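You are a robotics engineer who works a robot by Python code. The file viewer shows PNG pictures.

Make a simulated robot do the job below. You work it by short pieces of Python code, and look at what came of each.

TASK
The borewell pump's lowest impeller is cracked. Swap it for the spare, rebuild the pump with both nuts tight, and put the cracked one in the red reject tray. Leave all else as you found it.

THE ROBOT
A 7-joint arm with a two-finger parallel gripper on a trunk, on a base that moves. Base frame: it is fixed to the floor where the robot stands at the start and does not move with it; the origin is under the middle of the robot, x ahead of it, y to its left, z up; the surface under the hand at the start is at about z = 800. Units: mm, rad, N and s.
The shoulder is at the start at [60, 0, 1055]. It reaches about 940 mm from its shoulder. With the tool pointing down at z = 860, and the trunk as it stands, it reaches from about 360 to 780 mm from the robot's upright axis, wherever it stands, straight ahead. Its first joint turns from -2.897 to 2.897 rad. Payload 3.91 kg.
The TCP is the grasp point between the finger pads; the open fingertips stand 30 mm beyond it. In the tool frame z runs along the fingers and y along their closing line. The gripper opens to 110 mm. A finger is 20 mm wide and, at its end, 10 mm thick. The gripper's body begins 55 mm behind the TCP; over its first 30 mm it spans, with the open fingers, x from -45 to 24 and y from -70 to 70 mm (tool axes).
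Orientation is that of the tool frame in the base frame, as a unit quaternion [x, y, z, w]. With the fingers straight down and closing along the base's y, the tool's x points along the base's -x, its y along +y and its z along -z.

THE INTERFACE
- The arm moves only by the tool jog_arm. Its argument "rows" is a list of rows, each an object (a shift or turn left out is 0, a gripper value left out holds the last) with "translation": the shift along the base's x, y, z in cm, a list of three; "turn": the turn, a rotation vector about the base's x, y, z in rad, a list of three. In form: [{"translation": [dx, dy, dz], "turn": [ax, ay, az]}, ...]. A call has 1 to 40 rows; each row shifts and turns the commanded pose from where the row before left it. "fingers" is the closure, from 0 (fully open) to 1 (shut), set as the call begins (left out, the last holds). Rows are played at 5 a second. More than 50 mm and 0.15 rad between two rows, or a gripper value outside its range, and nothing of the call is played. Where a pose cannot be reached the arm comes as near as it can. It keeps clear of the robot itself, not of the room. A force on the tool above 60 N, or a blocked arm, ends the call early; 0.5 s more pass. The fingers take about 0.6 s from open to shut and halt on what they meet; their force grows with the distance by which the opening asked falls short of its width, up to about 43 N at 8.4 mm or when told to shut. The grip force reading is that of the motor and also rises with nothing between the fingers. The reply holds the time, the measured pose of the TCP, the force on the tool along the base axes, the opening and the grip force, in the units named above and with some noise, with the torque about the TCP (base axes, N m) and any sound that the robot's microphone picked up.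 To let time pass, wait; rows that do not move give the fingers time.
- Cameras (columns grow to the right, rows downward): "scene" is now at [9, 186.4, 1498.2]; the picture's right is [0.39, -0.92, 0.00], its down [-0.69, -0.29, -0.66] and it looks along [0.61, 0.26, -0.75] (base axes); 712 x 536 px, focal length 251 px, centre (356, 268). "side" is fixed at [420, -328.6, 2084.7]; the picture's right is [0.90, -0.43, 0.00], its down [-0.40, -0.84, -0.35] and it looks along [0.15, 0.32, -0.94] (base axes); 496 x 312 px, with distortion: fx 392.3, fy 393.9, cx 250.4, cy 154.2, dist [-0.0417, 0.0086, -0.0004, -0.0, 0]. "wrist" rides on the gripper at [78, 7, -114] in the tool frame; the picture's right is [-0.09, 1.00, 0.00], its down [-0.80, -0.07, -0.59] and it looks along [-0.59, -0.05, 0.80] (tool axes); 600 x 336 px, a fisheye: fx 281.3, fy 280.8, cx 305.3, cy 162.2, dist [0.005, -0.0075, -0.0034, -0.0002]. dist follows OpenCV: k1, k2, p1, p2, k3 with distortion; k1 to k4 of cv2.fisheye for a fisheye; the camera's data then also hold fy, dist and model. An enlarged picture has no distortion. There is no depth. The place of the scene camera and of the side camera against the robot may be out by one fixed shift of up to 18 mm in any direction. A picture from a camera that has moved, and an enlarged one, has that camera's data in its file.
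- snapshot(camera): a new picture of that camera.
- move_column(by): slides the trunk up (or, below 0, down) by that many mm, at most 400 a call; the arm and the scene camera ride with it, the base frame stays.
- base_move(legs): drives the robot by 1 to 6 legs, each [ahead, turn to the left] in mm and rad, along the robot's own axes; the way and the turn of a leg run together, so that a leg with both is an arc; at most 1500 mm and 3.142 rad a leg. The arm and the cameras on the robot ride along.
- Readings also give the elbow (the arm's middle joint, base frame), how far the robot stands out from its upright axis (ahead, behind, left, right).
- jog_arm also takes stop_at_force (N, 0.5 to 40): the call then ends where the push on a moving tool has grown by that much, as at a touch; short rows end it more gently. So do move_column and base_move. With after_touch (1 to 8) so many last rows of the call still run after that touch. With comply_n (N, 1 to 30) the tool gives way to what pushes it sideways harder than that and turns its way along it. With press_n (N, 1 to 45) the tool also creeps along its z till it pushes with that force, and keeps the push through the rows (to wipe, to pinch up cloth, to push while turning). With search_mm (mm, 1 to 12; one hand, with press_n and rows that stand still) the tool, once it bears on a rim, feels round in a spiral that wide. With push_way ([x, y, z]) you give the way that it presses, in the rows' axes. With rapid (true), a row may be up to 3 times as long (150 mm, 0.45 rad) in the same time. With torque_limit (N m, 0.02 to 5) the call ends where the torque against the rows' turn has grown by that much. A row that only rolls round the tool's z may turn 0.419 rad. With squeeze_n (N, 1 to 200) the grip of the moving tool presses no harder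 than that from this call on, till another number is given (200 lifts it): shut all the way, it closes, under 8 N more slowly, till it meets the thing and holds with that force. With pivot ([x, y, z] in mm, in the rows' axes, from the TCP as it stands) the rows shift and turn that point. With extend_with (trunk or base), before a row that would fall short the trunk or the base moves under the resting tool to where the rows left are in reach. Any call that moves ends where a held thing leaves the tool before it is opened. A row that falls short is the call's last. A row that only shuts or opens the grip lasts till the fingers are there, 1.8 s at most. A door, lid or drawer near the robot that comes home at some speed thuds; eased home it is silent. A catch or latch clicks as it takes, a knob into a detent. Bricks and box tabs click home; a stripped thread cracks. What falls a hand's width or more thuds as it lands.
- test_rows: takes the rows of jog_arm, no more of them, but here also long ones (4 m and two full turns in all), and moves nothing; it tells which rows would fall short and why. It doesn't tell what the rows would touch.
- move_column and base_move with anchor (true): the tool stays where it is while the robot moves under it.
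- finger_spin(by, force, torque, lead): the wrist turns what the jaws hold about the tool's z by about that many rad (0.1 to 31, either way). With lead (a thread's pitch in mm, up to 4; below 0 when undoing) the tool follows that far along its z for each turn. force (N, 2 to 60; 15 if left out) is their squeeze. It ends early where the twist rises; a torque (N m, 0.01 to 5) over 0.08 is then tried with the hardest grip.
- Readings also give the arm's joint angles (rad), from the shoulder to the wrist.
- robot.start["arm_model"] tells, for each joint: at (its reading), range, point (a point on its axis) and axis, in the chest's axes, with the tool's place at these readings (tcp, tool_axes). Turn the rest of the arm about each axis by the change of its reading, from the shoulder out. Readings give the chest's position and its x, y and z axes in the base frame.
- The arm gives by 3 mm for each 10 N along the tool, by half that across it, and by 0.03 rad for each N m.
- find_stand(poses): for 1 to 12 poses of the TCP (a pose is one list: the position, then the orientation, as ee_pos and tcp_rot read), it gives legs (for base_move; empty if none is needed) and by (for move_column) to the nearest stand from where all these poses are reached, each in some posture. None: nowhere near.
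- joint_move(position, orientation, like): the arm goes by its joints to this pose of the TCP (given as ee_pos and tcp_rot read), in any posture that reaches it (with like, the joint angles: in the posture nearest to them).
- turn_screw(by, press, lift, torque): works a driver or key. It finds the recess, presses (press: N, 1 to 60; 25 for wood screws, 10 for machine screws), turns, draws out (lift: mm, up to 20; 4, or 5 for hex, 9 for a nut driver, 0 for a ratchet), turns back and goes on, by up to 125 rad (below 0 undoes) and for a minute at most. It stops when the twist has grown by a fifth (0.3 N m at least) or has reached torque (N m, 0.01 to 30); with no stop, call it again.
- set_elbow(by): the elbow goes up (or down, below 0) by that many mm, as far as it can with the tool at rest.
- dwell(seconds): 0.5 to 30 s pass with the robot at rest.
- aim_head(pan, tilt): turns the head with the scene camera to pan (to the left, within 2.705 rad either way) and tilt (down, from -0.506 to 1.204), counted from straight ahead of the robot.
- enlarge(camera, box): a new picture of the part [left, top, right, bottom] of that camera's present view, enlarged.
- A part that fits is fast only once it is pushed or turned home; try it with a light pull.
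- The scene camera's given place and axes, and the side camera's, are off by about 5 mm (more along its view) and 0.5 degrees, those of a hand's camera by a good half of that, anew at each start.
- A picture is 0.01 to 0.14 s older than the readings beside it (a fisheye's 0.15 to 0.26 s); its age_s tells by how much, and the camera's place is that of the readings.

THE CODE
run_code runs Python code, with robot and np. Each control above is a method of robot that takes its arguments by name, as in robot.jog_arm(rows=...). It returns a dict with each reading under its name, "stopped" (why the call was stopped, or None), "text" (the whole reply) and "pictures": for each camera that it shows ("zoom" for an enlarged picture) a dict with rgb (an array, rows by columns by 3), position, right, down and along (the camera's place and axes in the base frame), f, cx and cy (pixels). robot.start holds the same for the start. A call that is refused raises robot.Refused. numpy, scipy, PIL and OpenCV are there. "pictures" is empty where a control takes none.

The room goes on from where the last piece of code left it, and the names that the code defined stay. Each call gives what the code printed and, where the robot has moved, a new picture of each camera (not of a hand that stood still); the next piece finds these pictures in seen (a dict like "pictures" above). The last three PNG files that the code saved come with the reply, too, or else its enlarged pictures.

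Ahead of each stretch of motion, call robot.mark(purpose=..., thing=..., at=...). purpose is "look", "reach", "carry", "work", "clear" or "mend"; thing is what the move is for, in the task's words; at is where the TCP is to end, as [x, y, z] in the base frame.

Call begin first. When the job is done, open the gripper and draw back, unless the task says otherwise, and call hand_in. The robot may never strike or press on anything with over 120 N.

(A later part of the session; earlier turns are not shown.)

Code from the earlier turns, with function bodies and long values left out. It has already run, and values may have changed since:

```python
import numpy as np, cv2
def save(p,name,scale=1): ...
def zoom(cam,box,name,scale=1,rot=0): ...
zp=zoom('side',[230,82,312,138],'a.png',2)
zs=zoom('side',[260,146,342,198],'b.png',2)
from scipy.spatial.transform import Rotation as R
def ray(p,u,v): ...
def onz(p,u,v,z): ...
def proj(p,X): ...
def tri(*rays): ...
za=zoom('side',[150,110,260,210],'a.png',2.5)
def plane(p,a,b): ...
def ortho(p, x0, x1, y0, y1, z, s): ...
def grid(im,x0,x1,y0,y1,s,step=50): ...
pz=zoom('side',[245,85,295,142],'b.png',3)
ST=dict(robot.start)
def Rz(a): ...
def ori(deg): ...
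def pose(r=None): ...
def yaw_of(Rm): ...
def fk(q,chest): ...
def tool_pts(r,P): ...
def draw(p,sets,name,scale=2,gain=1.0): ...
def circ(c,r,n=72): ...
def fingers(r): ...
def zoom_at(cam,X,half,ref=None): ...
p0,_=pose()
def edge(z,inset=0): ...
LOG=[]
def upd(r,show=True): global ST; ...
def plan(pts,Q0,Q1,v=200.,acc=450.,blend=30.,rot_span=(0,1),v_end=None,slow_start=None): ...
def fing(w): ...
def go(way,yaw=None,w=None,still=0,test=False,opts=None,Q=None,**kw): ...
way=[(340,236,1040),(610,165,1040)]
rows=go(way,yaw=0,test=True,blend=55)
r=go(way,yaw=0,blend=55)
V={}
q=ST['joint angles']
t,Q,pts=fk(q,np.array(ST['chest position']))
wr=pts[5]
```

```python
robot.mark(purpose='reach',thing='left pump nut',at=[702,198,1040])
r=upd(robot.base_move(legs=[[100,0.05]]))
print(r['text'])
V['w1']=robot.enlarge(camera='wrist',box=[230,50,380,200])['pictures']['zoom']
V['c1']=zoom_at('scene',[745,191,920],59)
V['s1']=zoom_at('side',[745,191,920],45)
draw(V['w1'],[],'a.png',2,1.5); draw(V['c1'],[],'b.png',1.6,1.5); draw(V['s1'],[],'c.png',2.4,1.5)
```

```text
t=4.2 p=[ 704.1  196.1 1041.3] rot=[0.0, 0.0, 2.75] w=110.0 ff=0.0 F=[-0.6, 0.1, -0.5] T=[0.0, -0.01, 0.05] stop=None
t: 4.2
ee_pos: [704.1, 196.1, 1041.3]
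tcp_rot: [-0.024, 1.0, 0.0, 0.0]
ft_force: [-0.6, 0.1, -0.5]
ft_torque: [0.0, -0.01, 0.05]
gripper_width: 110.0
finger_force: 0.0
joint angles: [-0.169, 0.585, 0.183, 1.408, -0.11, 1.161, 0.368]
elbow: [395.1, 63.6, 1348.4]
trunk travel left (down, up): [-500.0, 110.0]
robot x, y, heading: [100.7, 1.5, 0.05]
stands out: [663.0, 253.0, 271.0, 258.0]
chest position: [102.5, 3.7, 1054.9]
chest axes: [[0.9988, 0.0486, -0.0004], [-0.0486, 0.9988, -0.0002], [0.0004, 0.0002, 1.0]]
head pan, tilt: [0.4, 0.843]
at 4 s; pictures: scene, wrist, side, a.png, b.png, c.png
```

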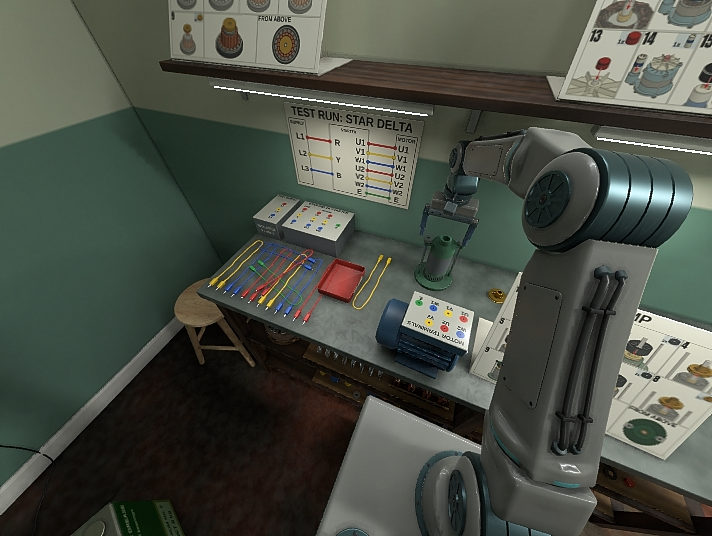

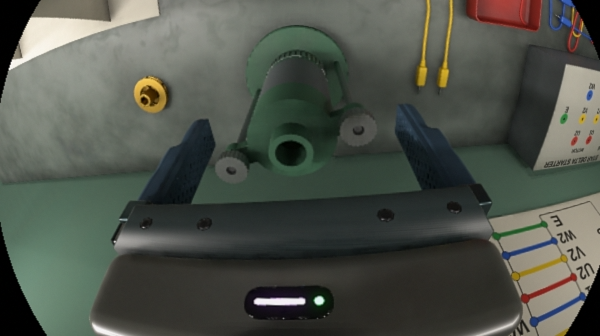

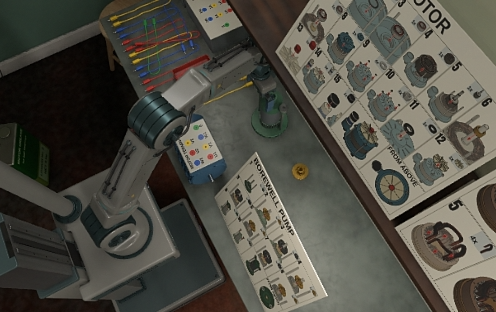

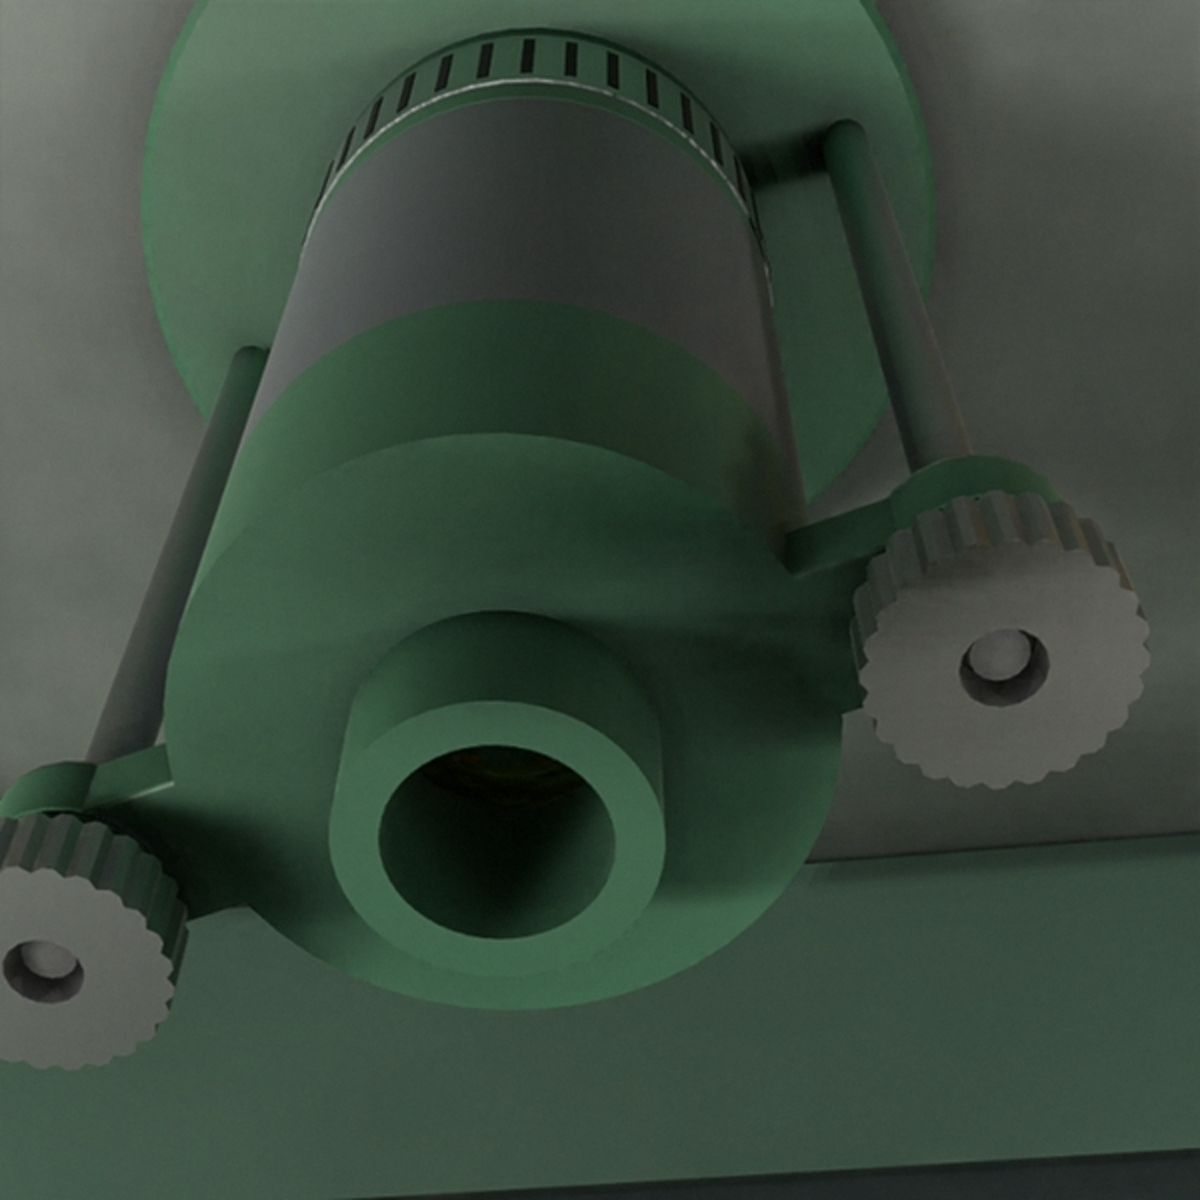

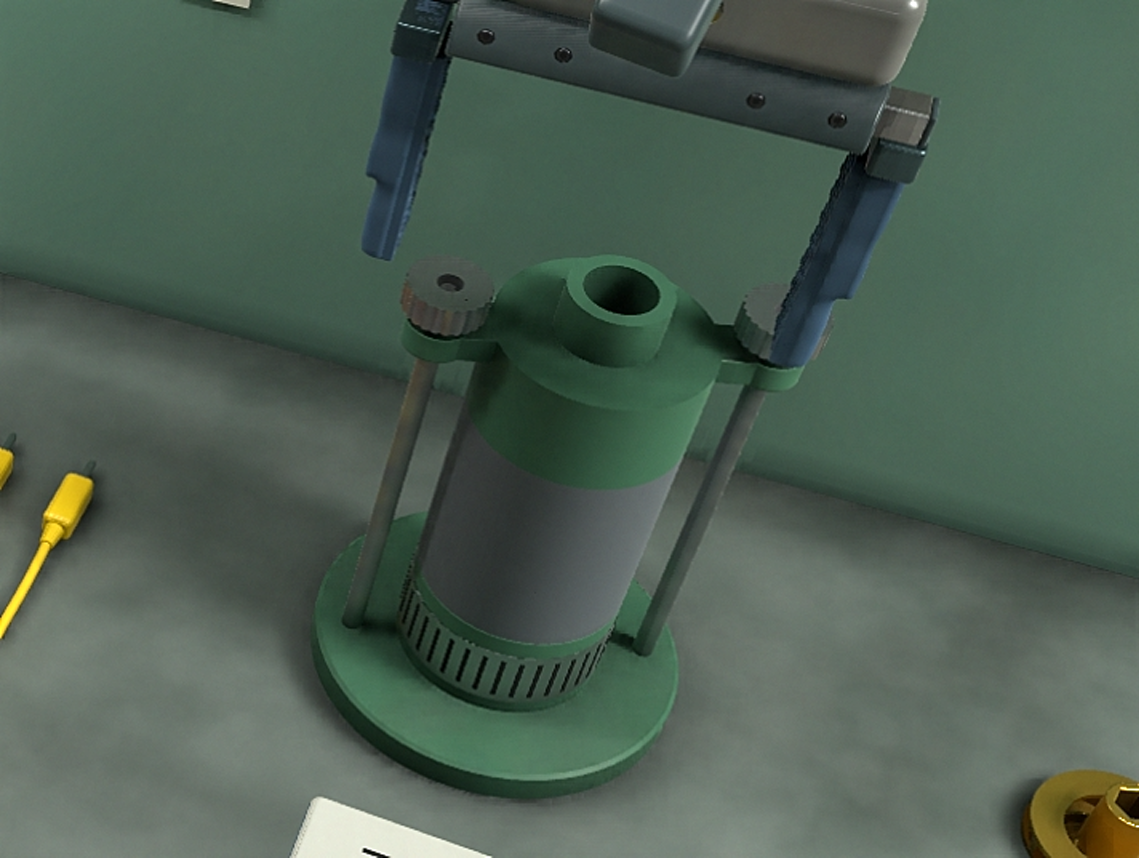

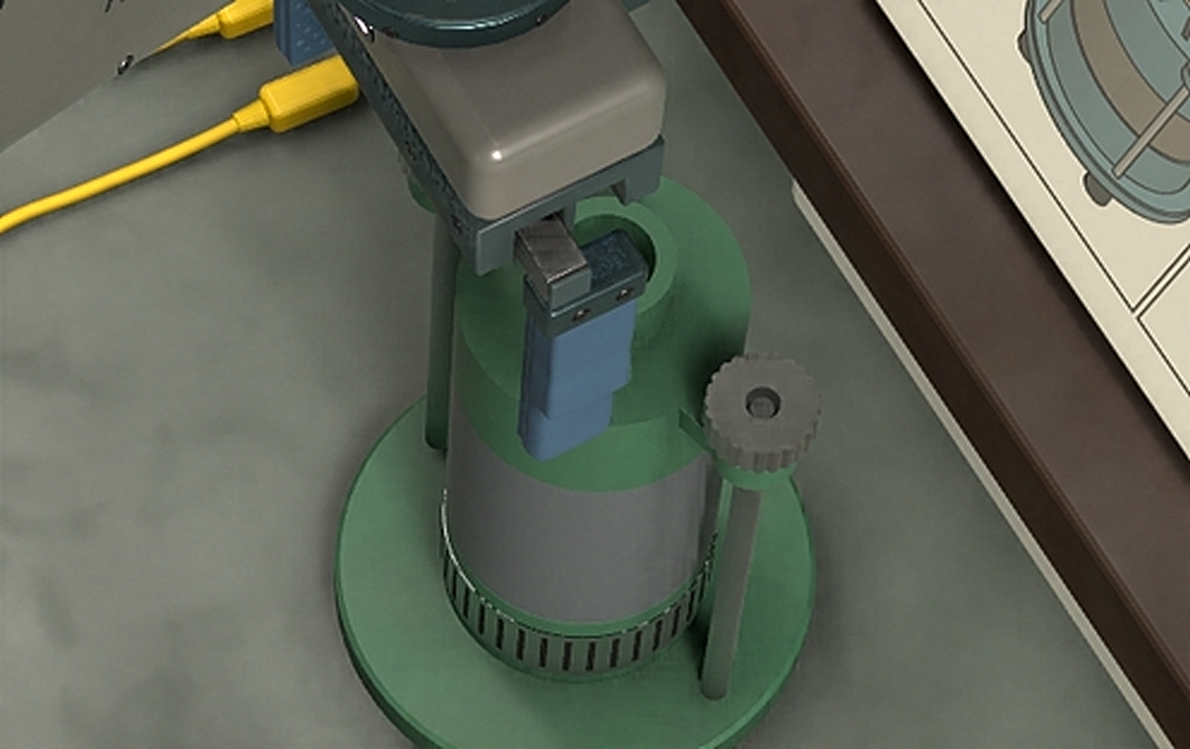

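```python
from scipy.optimize import least_squares
from scipy.ndimage import map_coordinates, gaussian_filter
V['s0']=zp; V['s0b']=pz
TP={'w0':pose(LOG[0]),'w1':pose(LOG[1])}
V['w1b']=robot.enlarge(camera='wrist',box=[175,20,425,200])['pictures']['zoom']; TP['w1b']=pose()
V['w1s']=robot.enlarge(camera='wrist',box=[120,62,182,124])['pictures']['zoom']; TP['w1s']=pose()
V['fL']=robot.enlarge(camera='wrist',box=[160,110,240,190])['pictures']['zoom']; TP['fL']=pose()
V['fR']=robot.enlarge(camera='wrist',box=[375,95,455,175])['pictures']['zoom']; TP['fR']=pose()
for k in ('w1','w1b','fL'): print(k,{a:np.round(b,4).tolist() for a,b in V[k].items() if a not in('rgb','model')})
draw(V['fL'],fingers(ST),'a.png',1.6,2.2); draw(V['fR'],fingers(ST),'b.png',1.6,2.2); draw(V['w1s'],[],'c.png',1.6,1.3)
```

```text
w1 {'position': [625.2, 198.9, 1153.5], 'right': [0.0393, 0.9992, -0.0003], 'down': [0.8038, -0.0314, 0.5941], 'along': [0.5936, -0.0236, -0.8044], 'f': 1038.7, 'cx': 301.1, 'cy': 452.6, 'age_s': 0.24}
w1b {'position': [625.2, 198.9, 1153.5], 'right': [0.0393, 0.9992, -0.0003], 'down': [0.8038, -0.0314, 0.5941], 'along': [0.5936, -0.0236, -0.8044], 'f': 569.7, 'cx': 314.6, 'cy': 430.4, 'age_s': 0.24}
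fL {'position': [625.2, 198.9, 1153.5], 'right': [0.0393, 0.9992, -0.0003], 'down': [0.8038, -0.0314, 0.5941], 'along': [0.5936, -0.0236, -0.8044], 'f': 1772.7, 'cx': 1018.8, 'cy': 386.6, 'age_s': 0.24}
at 4 s; pictures: a.png, b.png, c.png
```

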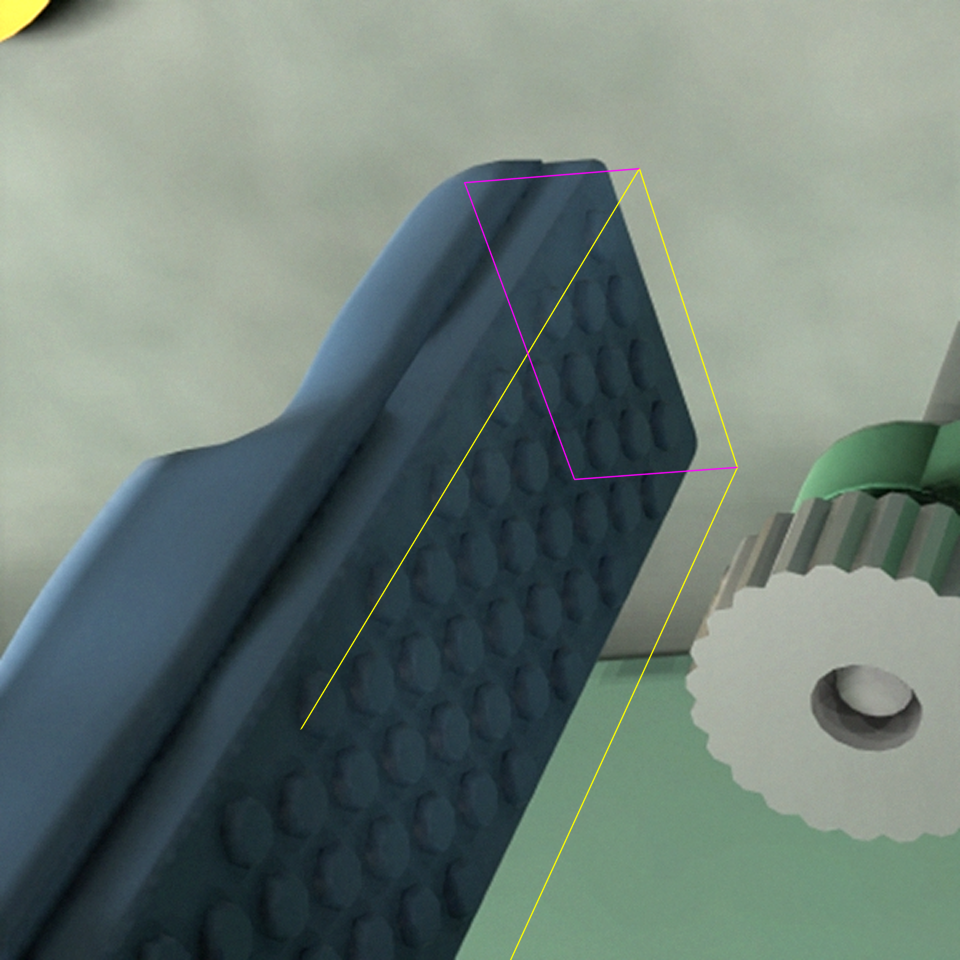

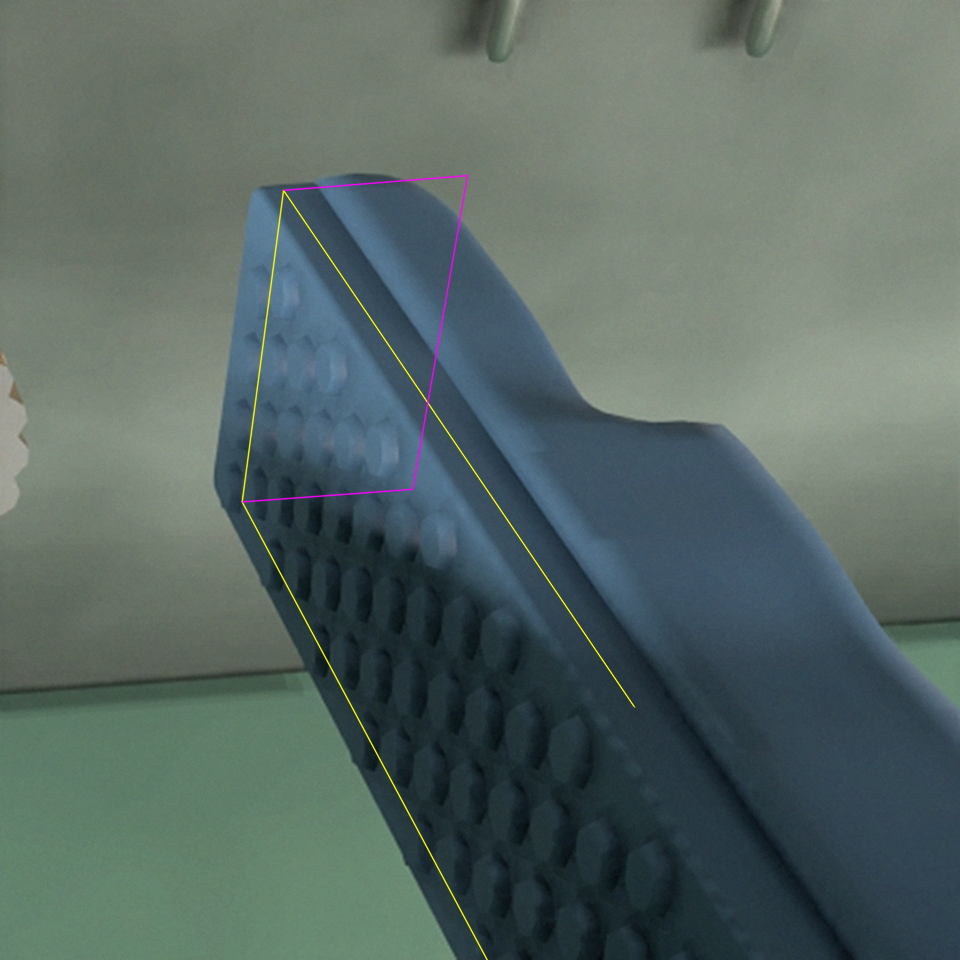

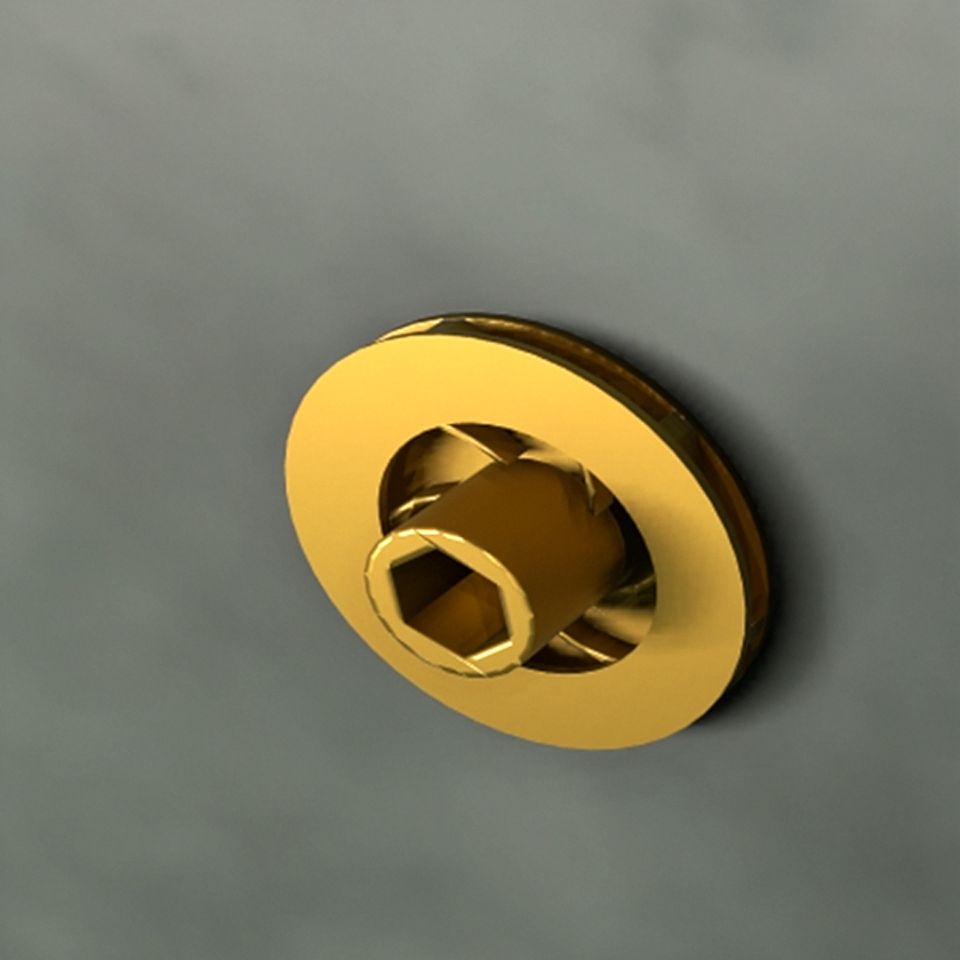

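```python
G=dict(px=745.,py=191.,ax=727.,ay=240.,bx=762.,by=141.,zn=978.,rh=4.1,zsp=980.,rsi=12.,rso=17.,zht=962.,rb=36.,zhb=932.,zsb=850.,zpl=811.,rpl=65.,zt=800.,
       sx=754.,sy=-26.,zsd=808.,rsd=28.,rse=14.5,padw=9.5,padz=30.)
for c in 'wcs':
    for i in range(6): G[f'{c}{i}']=0.
PRI={f'{c}{i}':(0,s) for c,(st,sr) in {'w':(2.5,0.005),'c':(8,0.008),'s':(8,0.008)}.items() for i,s in enumerate([st]*3+[sr]*3)}
PRI.update(padz=(30,0.5),padw=(9.7,0.5))
def cam(p,kind,g=None):
    g=g or G
    B=np.stack([p['right'],p['down'],p['along']],1).astype(float)
    U,_,Vt=np.linalg.svd(B); B=U@Vt
    q={k:v for k,v in p.items()}
    q['position']=np.array(p['position'])+B@np.array([g[f'{kind}{i}'] for i in range(3)])
    B2=B@R.from_rotvec([g[f'{kind}{i}'] for i in range(3,6)]).as_matrix()
    q['right'],q['down'],q['along']=B2.T
    return q
def kind(k): return 'w' if k[0] in 'wf' else k[0]
def cv(k,g=None): return cam(V[k],kind(k),g)
CIR={'spo':lambda g:((g['px'],g['py'],g['zsp']),g['rso']),'spi':lambda g:((g['px'],g['py'],g['zsp']),g['rsi']),
 'spb':lambda g:((g['px'],g['py'],g['zht']),g['rso']),'ht':lambda g:((g['px'],g['py'],g['zht']),g['rb']),
 'hb':lambda g:((g['px'],g['py'],g['zhb']),g['rb']),'sb':lambda g:((g['px'],g['py'],g['zsb']),g['rb']),
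 'pl':lambda g:((g['px'],g['py'],g['zpl']),g['rpl']),'plb':lambda g:((g['px'],g['py'],g['zt']),g['rpl']),
 'nA':lambda g:((g['ax'],g['ay'],g['zn']),g['rh']),'nB':lambda g:((g['bx'],g['by'],g['zn']),g['rh']),
 'sd':lambda g:((g['sx'],g['sy'],g['zsd']),g['rsd']),'se':lambda g:((g['sx'],g['sy'],g['zsd']),g['rse'])}
OBS=[]  # (view, circle, uv list, sigma px)
def add(k,c,pts,sc,sig=1.0): OBS.append((k,c,(np.array(pts,float)+0.5)/sc-0.5,sig))
add('w1','spo',[(497,701),(330,845),(665,845),(497,977)],2); add('w1','spi',[(497,745),(379,838),(615,838),(497,938)],2)
add('w1','ht',[(500,432),(165,705),(843,730),(520,1009),(300,497)],2); add('w1','spb',[(497,610)],2); add('w1','hb',[(510,298),(400,320),(620,318)],2); add('w1','sb',[(538,97),(440,118),(640,120)],2)
add('w1','nA',[(960,668),(1049,664),(1006,628),(1003,706)],2); add('w1','nB',[(4,966),(83,976),(42,940),(46,1003)],2); add('w1','pl',[(142,200),(935,215)],2)
add('w0','plb',[(565,321)],2); add('w0','pl',[(565,340),(299,585),(813,545)],2); add('w0','sb',[(565,537),(480,561),(650,554)],2); add('w0','hb',[(600,754),(500,772),(700,774)],2); add('w0','ht',[(603,890)],2)
add('c1','spo',[(568,286),(676,296),(620,256),(620,326)],1.6); add('c1','spi',[(583,288),(660,294),(620,266),(620,315)],1.6); add('c1','nA',[(437,282),(464,284),(450,275),(450,291)],1.6)
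add('c1','ht',[(620,408),(520,370)],1.6); add('c1','hb',[(600,490),(510,462)],1.6); add('c1','sb',[(535,644),(460,620)],1.6); add('c1','plb',[(525,799)],1.6); add('c1','pl',[(525,780),(314,610),(678,685)],1.6)
add('s0b','spo',[(689,190),(863,190),(776,114),(776,267)],3); add('s0b','spi',[(715,190),(837,190),(776,136),(776,245)],3); add('s0b','nB',[(949,372),(993,372),(971,352),(971,391)],3); add('s0b','nA',[(561,28),(605,28),(583,9),(583,47)],3)
add('s0b','ht',[(790,401),(586,235),(956,230),(775,73)],3); add('s0b','hb',[(765,483)],3); add('s0b','sb',[(750,648)],3); add('s0b','pl',[(437,590),(1036,580),(750,851)],3); add('s0b','plb',[(745,868)],3)
add('w1s','sd',[(285,465),(430,334),(746,612),(605,749),(600,392),(400,662)],1.6); add('w1s','se',[(379,500),(475,422),(657,600),(580,673)],1.6)
V['s0s']=zs; add('s0s','sd',[(387,300),(583,300),(485,207),(485,393)],2); add('s0s','se',[(427,300),(545,300),(486,244),(486,356)],2)
PADS=[('fL',(1,-1),(603,157)),('fL',(-1,-1),(699,446)),('fR',(1,1),(253,186)),('fR',(-1,1),(212,488))]
PTS=[] # (view, fn(g)->xyz, uv, sigma)
for k,(sx_,sy_),uv in PADS:
    PTS.append((k,(lambda g,k=k,a=sx_,b=sy_: TP[k][0]+TP[k][1].apply([a*g['padw'],b*55,g['padz']])),np.array(uv)/1.6,3.))
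def cdist(c,cr,uv):
    cen,r=cr; cen=np.array(cen,float)
    x=(uv[:,0]-c['cx'])/c['f']; y=(uv[:,1]-c['cy'])/c['f']
    d=c['along']+x[:,None]*c['right']+y[:,None]*c['down']
    X=c['position']+d*((cen[2]-c['position'][2])/d[:,2])[:,None]
    e=X-cen; n=np.linalg.norm(e,axis=1); u=e/n[:,None]
    a=proj(c,cen+u*r); t=proj(c,cen+u*r+np.stack([-u[:,1],u[:,0],0*n],1)*0.01)-a; t/=np.linalg.norm(t,axis=1)[:,None]
    return (uv[:,0]-a[:,0])*t[:,1]-(uv[:,1]-a[:,1])*t[:,0]
def viewcam(k,g):
    c=cv(k,g); j=VG.get(k)
    if j is not None and f'j{j}_0' in g:
        c['position']=c['position']+np.array([g[f'j{j}_{i}'] for i in range(3)])
        M=R.from_rotvec([g[f'j{j}_{i}'] for i in range(3,6)])
        for a in ('right','down','along'): c[a]=M.apply(c[a])
    return c
VG={}
def group(j,keys,st=0.2,sr=0.0008):
    for k in keys: VG[k]=j
    for i in range(6): G.setdefault(f'j{j}_{i}',0.); PRI[f'j{j}_{i}']=(0,st if i<3 else sr)
group(0,['w0'],1.0,0.002); group(1,['w1','w1b','w1s'])
def bundle(free=None,show=True):
    keys=free or list(G)
    def res(x):
        g=dict(G); g.update(zip(keys,x)); cs={}; out=[]
        for k,c,uv,s in OBS:
            if k not in cs: cs[k]=viewcam(k,g)
            out.append(cdist(cs[k],CIR[c](g),uv)/s)
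        for k,fn,uv,s in PTS:
            if k not in cs: cs[k]=viewcam(k,g)
            out.append((proj(cs[k],fn(g))[0]-uv)/s)
        out.append([(g[k]-m)/s for k,(m,s) in PRI.items()])
        return np.concatenate(out)
    x0=np.array([G[k] for k in keys]); sc=np.array([0.001 if (k[0] in 'wcsj' and k[-1] in '345' and (len(k)==2 or k[0]=='j')) else 1. for k in keys])
    s=least_squares(res,x0,x_scale=sc,loss='soft_l1')
    G.update(zip(keys,map(float,s.x))); sd=np.sqrt(np.diag(np.linalg.pinv(s.jac.T@s.jac)))
    if show: print('rms',np.sqrt(np.mean(s.fun**2)).round(2),' '.join(f"{k}={G[k]/c:.1f}±{e/c:.1f}" for k,e,c in zip(keys,sd,sc) if k[0]!='j'))
    return s
s=bundle()
def overlay(k,names,fn,scale=2,gain=1.5,extra=[]):
    draw(viewcam(k,G),[(circ(*CIR[n](G)),(255,255,0)) for n in names]+extra,fn,scale,gain)
overlay('w1b',list(CIR),'a.png'); overlay('c1',list(CIR),'b.png',1.6)
```

```text
rms 0.76 px=744.3±1.0 py=185.6±0.3 ax=727.3±0.9 ay=235.2±0.4 bx=761.1±1.2 by=136.0±0.6 zn=980.2±1.6 rh=4.2±0.1 zsp=983.0±1.5 rsi=11.8±0.1 rso=16.8±0.2 zht=965.3±1.7 rb=36.0±0.3 zhb=929.4±1.9 zsb=851.8±2.5 zpl=812.9±2.8 rpl=65.3±0.5 zt=802.1±3.0 sx=754.0±1.3 sy=-29.9±1.7 zsd=809.2±2.7 rsd=27.8±0.2 rse=16.8±0.2 padw=9.6±0.1 padz=30.0±0.5 w0=1.6±0.4 w1=0.1±0.6 w2=0.4±0.6 w3=-3.5±3.0 w4=2.2±2.2 w5=-3.5±2.0 c0=4.3±4.7 c1=0.9±4.4 c2=5.7±5.1 c3=-0.8±5.1 c4=3.4±5.4 c5=-2.3±5.5 s0=1.9±4.1 s1=2.3±5.0 s2=1.5±7.4 s3=-0.6±3.8 s4=0.4±3.0 s5=0.7±3.0
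at 4 s; pictures: a.png, b.png
```

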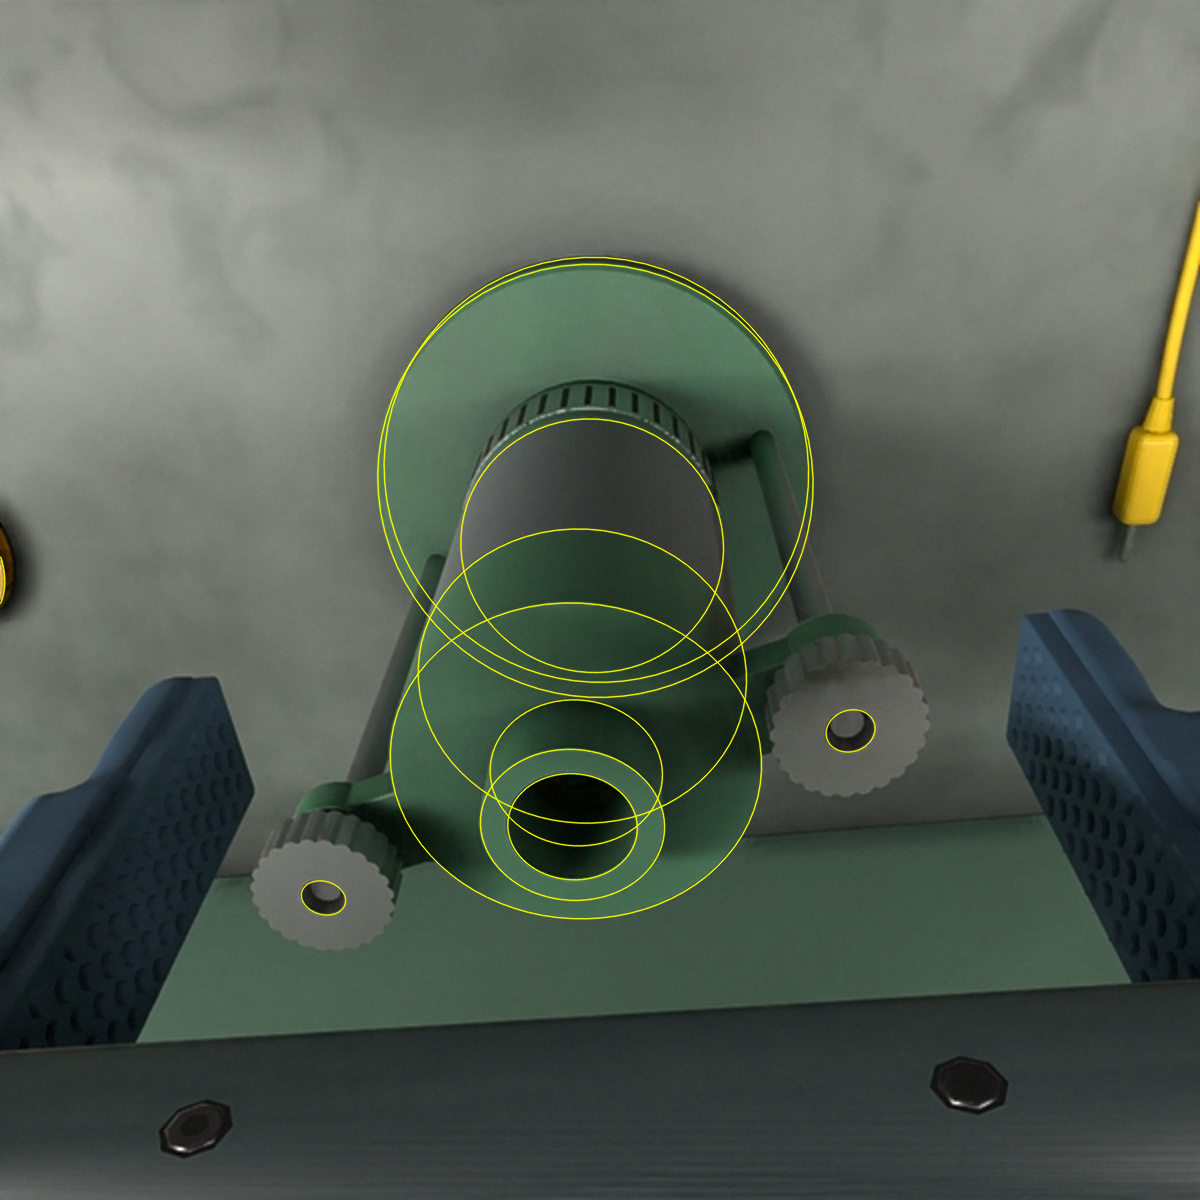

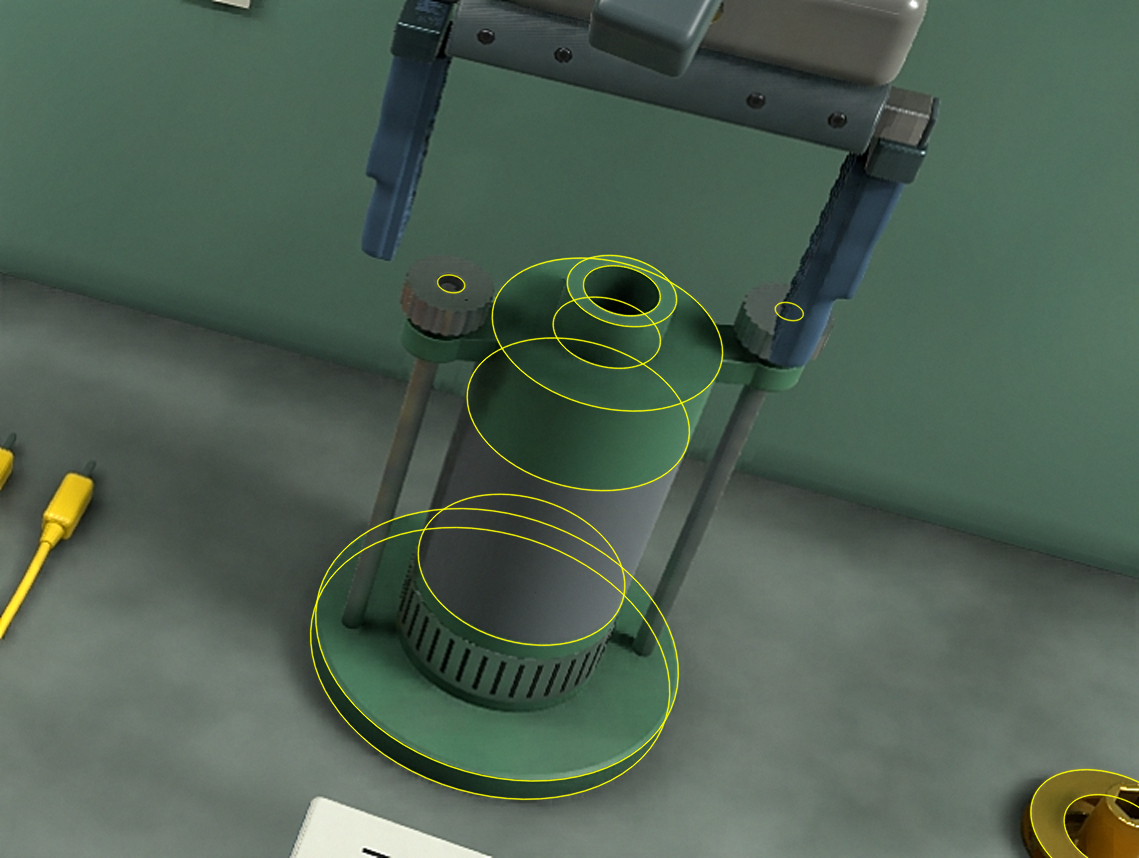

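```python
YAW=-71.2
robot.mark(purpose='reach',thing='left pump nut',at=[G['ax'],G['ay'],998])
r=go([(G['ax'],G['ay'],1040),(G['ax'],G['ay'],1020)],yaw=YAW,w=38,blend=18,rot_span=(0,0.9),still=1)
print(r['joint angles'],r['elbow'])
def wshot(k,X,half,j=None):
    ref=robot.snapshot(camera='wrist')['pictures']['wrist']; u,v=proj(ref,X)[0]
    b=[max(0,u-half),max(0,v-half),min(600,u+half),min(336,v+half)]
    V[k]=robot.enlarge(camera='wrist',box=[int(round(a)) for a in b])['pictures']['zoom']; TP[k]=pose()
    if j is not None: group(j,[k])
    return V[k]
wshot('w2',[G['ax']+4,G['ay']-12,975],70,2)
overlay('w2',list(CIR)[:10],'a.png',2,1.6,fingers(ST))
V['c2']=zoom_at('scene',[745,191,960],59); overlay('c2',['nA','nB','ht'],'b.png',1.6,1.6,fingers(ST))
V['s2']=zoom_at('side',[745,191,960],42); overlay('s2',['nA','nB','ht'],'c.png',2.4,1.6,fingers(ST))
```

```text
t=6.8 p=[ 728.4  235.4 1020.4] rot=[-0.24, 0.12, -71.2] w=37.8 ff=0.0 F=[-0.5, -0.2, 0.4] T=[0.02, -0.01, -0.02] stop=None
    joints allow a turn about the tool's z of: [1.745, -5.061]
[-0.396, 0.702, -0.099, 1.257, 0.07, 1.19, 1.585] [412.1, 117.7, 1323.4]
at 7 s; pictures: scene, wrist, side, a.png, b.png, c.png
```

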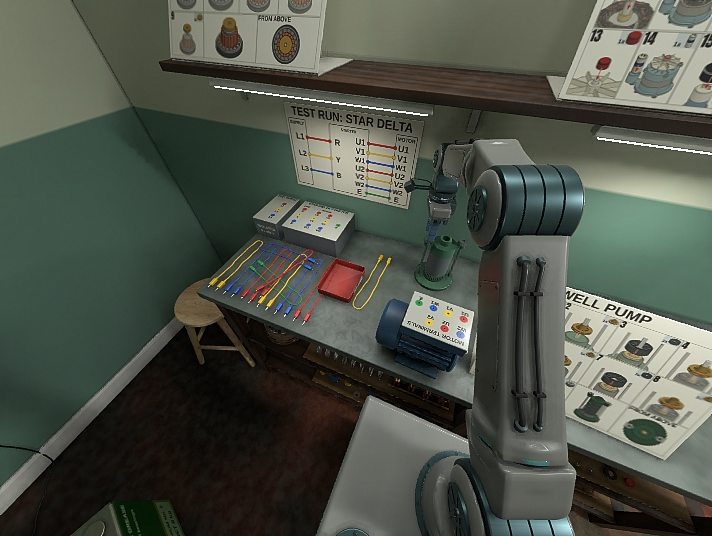

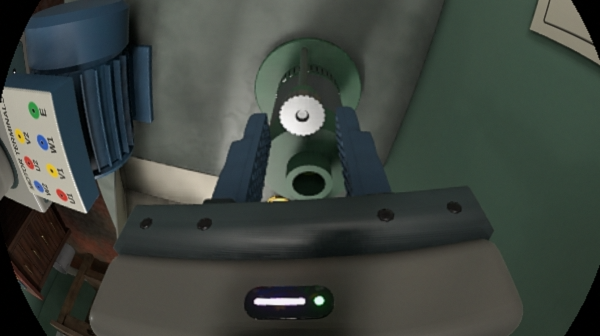

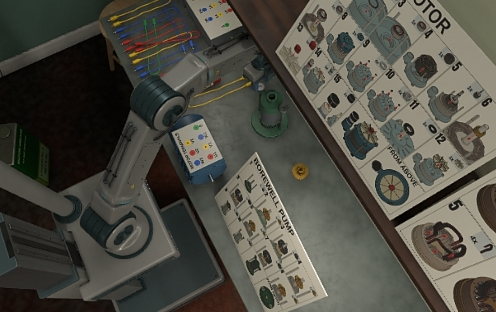

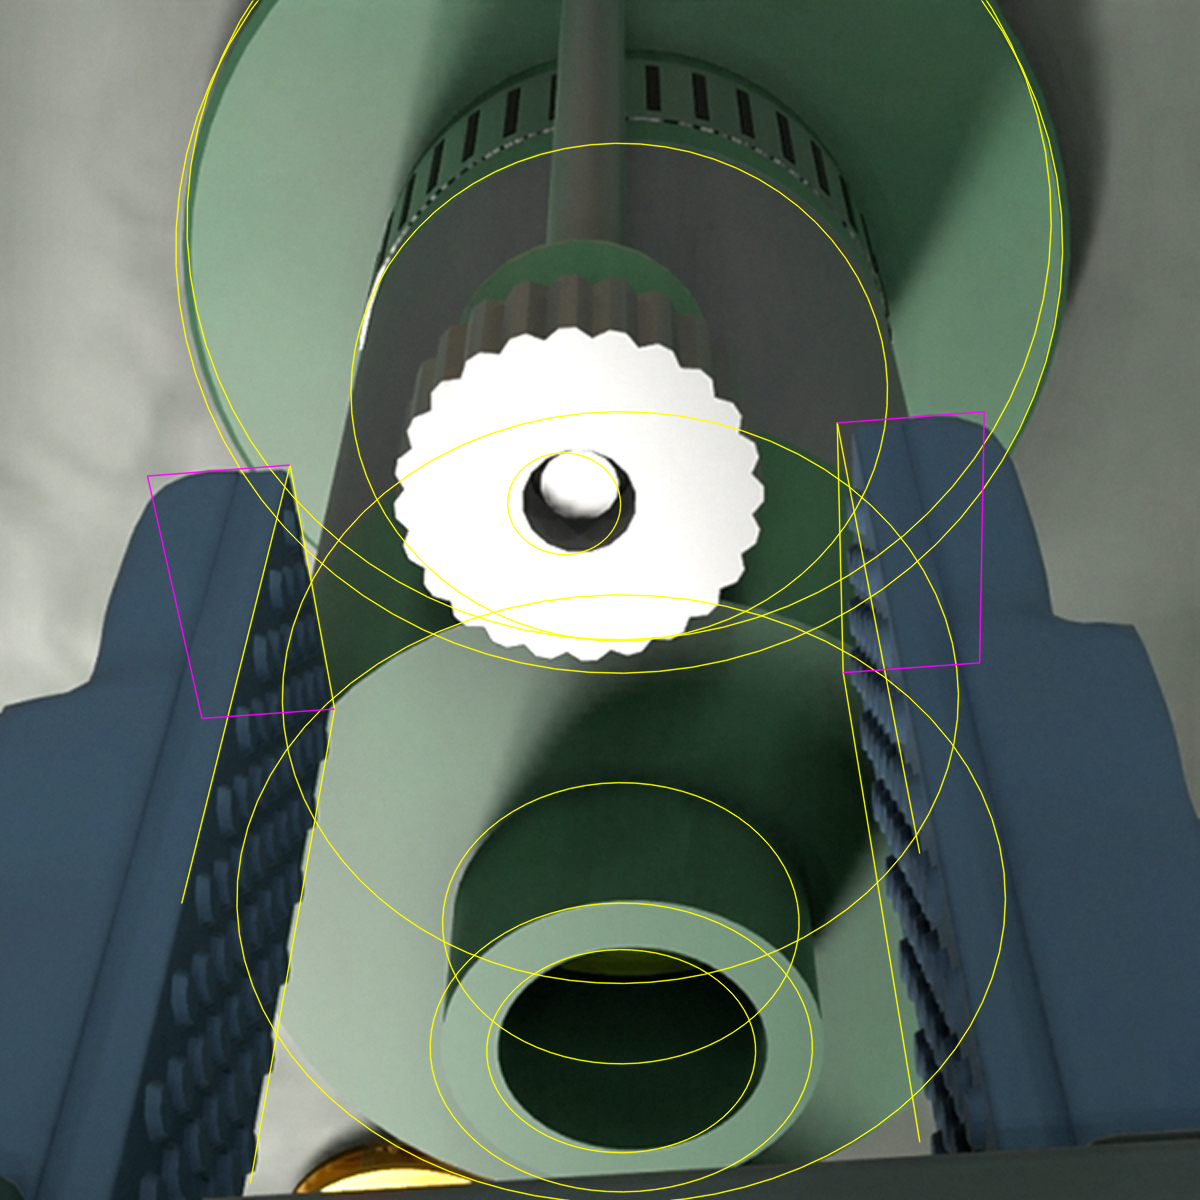

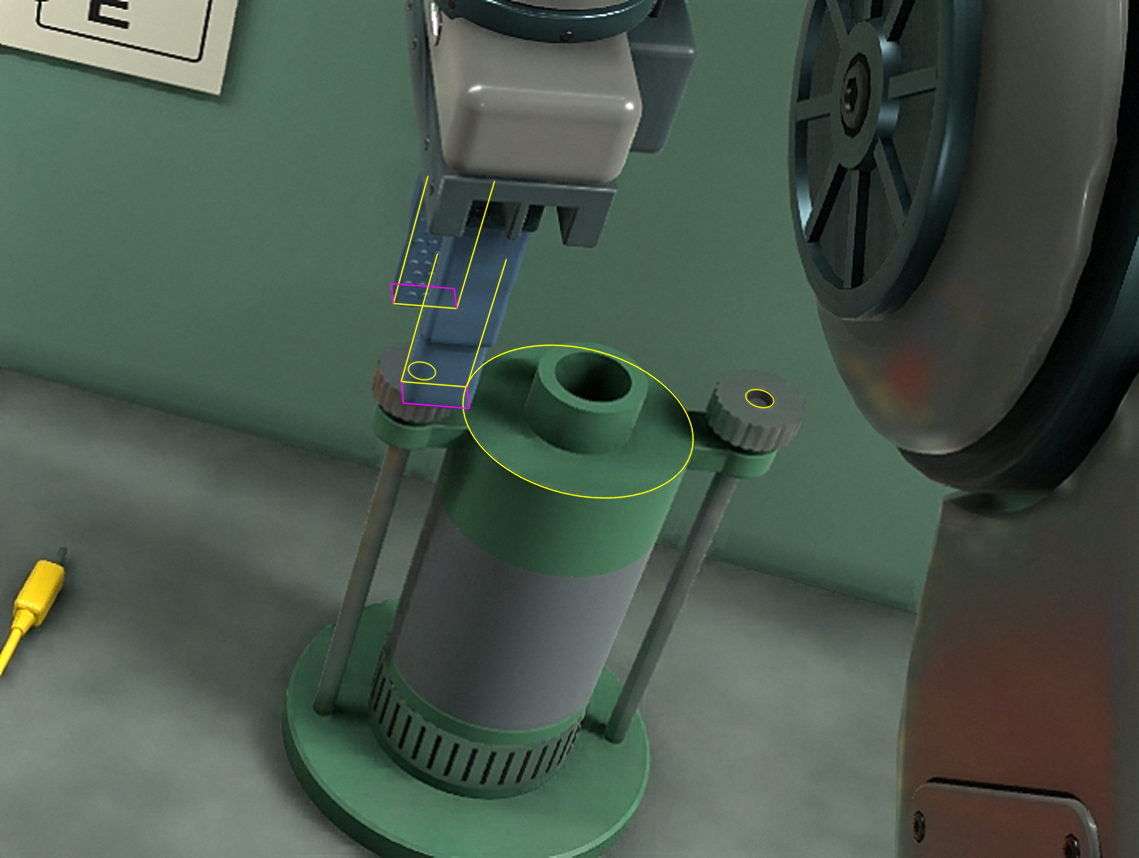

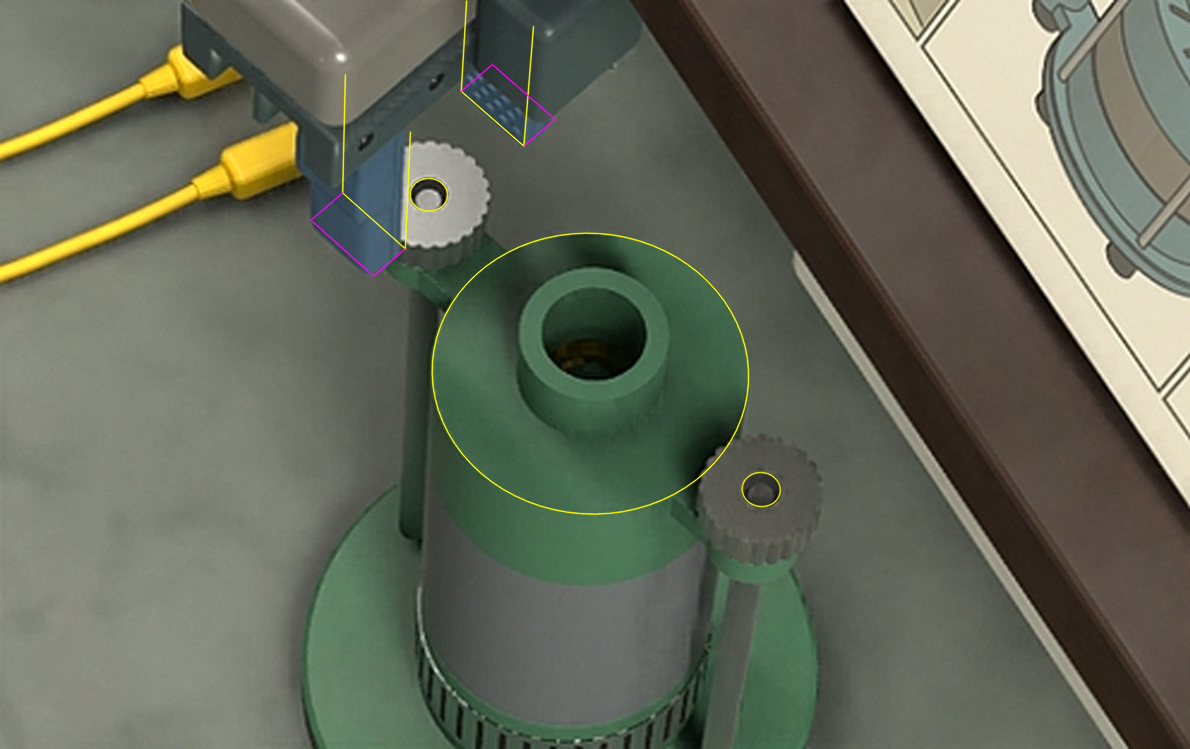

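```python
add('w2','nA',[(523,501),(636,498),(580,449),(580,551)],2); add('w2','spi',[(498,1048),(767,1048),(632,947),(632,1151)],2); add('w2','spo',[(441,1046),(824,1046),(632,900)],2)
add('w2','spb',[(632,781)],2); add('w2','pl',[(192,215),(1060,215)],2); add('w2','plb',[(1070,250)],2); add('w2','sb',[(660,143)],2)
G.update(rn=14.,zk=970.)
CIR['nAo']=lambda g:((g['ax'],g['ay'],g['zn']),g['rn']); CIR['nAk']=lambda g:((g['ax'],g['ay'],g['zk']),g['rn'])
add('w2','nAo',[(394,496),(765,492),(574,326),(585,662)],2); add('w2','nAk',[(575,274),(530,282),(620,277)],2)
add('c2','nB',[(745,397),(774,399),(759,389),(759,407)],1.6)
s=bundle()
print(np.degrees(np.arctan2(G['ay']-G['by'],G['ax']-G['bx']))-180, np.hypot(G['ay']-G['by'],G['ax']-G['bx']))
```

```text
rms 0.91 px=745.2±0.3 py=185.4±0.3 ax=728.3±0.3 ay=235.2±0.3 bx=762.1±0.5 by=135.5±0.5 zn=979.2±0.8 rh=4.3±0.1 zsp=982.1±0.7 rsi=11.9±0.1 rso=16.9±0.1 zht=964.3±0.8 rb=36.2±0.2 zhb=928.3±1.0 zsb=850.4±1.4 zpl=811.0±1.6 rpl=65.5±0.3 zt=800.7±1.7 sx=754.5±0.8 sy=-31.1±1.0 zsd=808.4±1.5 rsd=27.9±0.1 rse=16.9±0.1 padw=9.6±0.1 padz=30.0±0.5 w0=1.9±0.4 w1=0.1±0.5 w2=0.5±0.6 w3=-3.4±2.5 w4=0.2±2.3 w5=-3.7±2.0 c0=3.7±4.3 c1=1.4±4.2 c2=3.9±3.7 c3=-0.5±5.0 c4=3.5±5.1 c5=-1.8±4.4 s0=2.5±4.0 s1=3.3±4.9 s2=-2.1±4.7 s3=-0.4±3.8 s4=0.3±3.0 s5=1.7±2.9 rn=14.0±0.1 zk=969.6±0.9
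-71.25557795864736 105.33565052984481
at 7 s; pictures: none, as the robot has not moved
```

```python
r=go([(G['ax'],G['ay'],997.5)],yaw=YAW,v=80,still=0)
robot.mark(purpose='work',thing='left pump nut',at=[G['ax'],G['ay'],1000])
r=upd(robot.finger_spin(by=-6.2,force=25,torque=1.5,lead=-1.25))
print(r['text'])
wshot('w3',[G['ax'],G['ay'],975],55)
overlay('w3',['nA','nAo','spo'],'a.png',1.6,1.3)
V['c3']=zoom_at('scene',[745,191,960],59); overlay('c3',['nAo'],'b.png',1.6,1.6)
```

```text
t=7.8 p=[727.  235.9 995.5] rot=[0.37, -0.12, -71.2] w=37.8 ff=0.1 F=[0.7, -0.9, -0.5] T=[-0.02, 0.0, -0.03] stop=None
    joints allow a turn about the tool's z of: [1.92, -5.236]
t=30.2 p=[727.4 236.1 996.3] rot=[-0.13, -0.13, 104.13] w=42.0 ff=0.0 F=[-0.2, 0.7, -0.1] T=[-0.01, -0.02, 0.0] stop=None
    mean force: [0.19, -0.27, 0.25] | fingers rolled: -6.196 | strokes: 3
t: 30.2
ee_pos: [727.4, 236.1, 996.3]
tcp_rot: [0.789, -0.615, 0.001, -0.001]
ft_force: [-0.2, 0.7, -0.1]
mean force: [0.19, -0.27, 0.25]
ft_torque: [-0.01, -0.02, 0.0]
gripper_width: 42.0
finger_force: 0.0
joint angles: [-0.049, 0.764, 0.499, 1.297, -0.368, 1.166, -1.197]
elbow: [444.9, 51.2, 1305.2]
trunk travel left (down, up): [-500.0, 110.0]
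robot x, y, heading: [100.7, 1.5, 0.05]
stands out: [696.0, 253.0, 271.0, 258.0]
chest position: [102.2, 3.6, 1054.9]
chest axes: [[0.9988, 0.0488, -0.0001], [-0.0488, 0.9988, -0.0001], [0.0001, 0.0001, 1.0]]
head pan, tilt: [0.4, 0.843]
fingers rolled: -6.196
strokes: 3
at 30 s; pictures: scene, wrist, side, a.png, b.png
```

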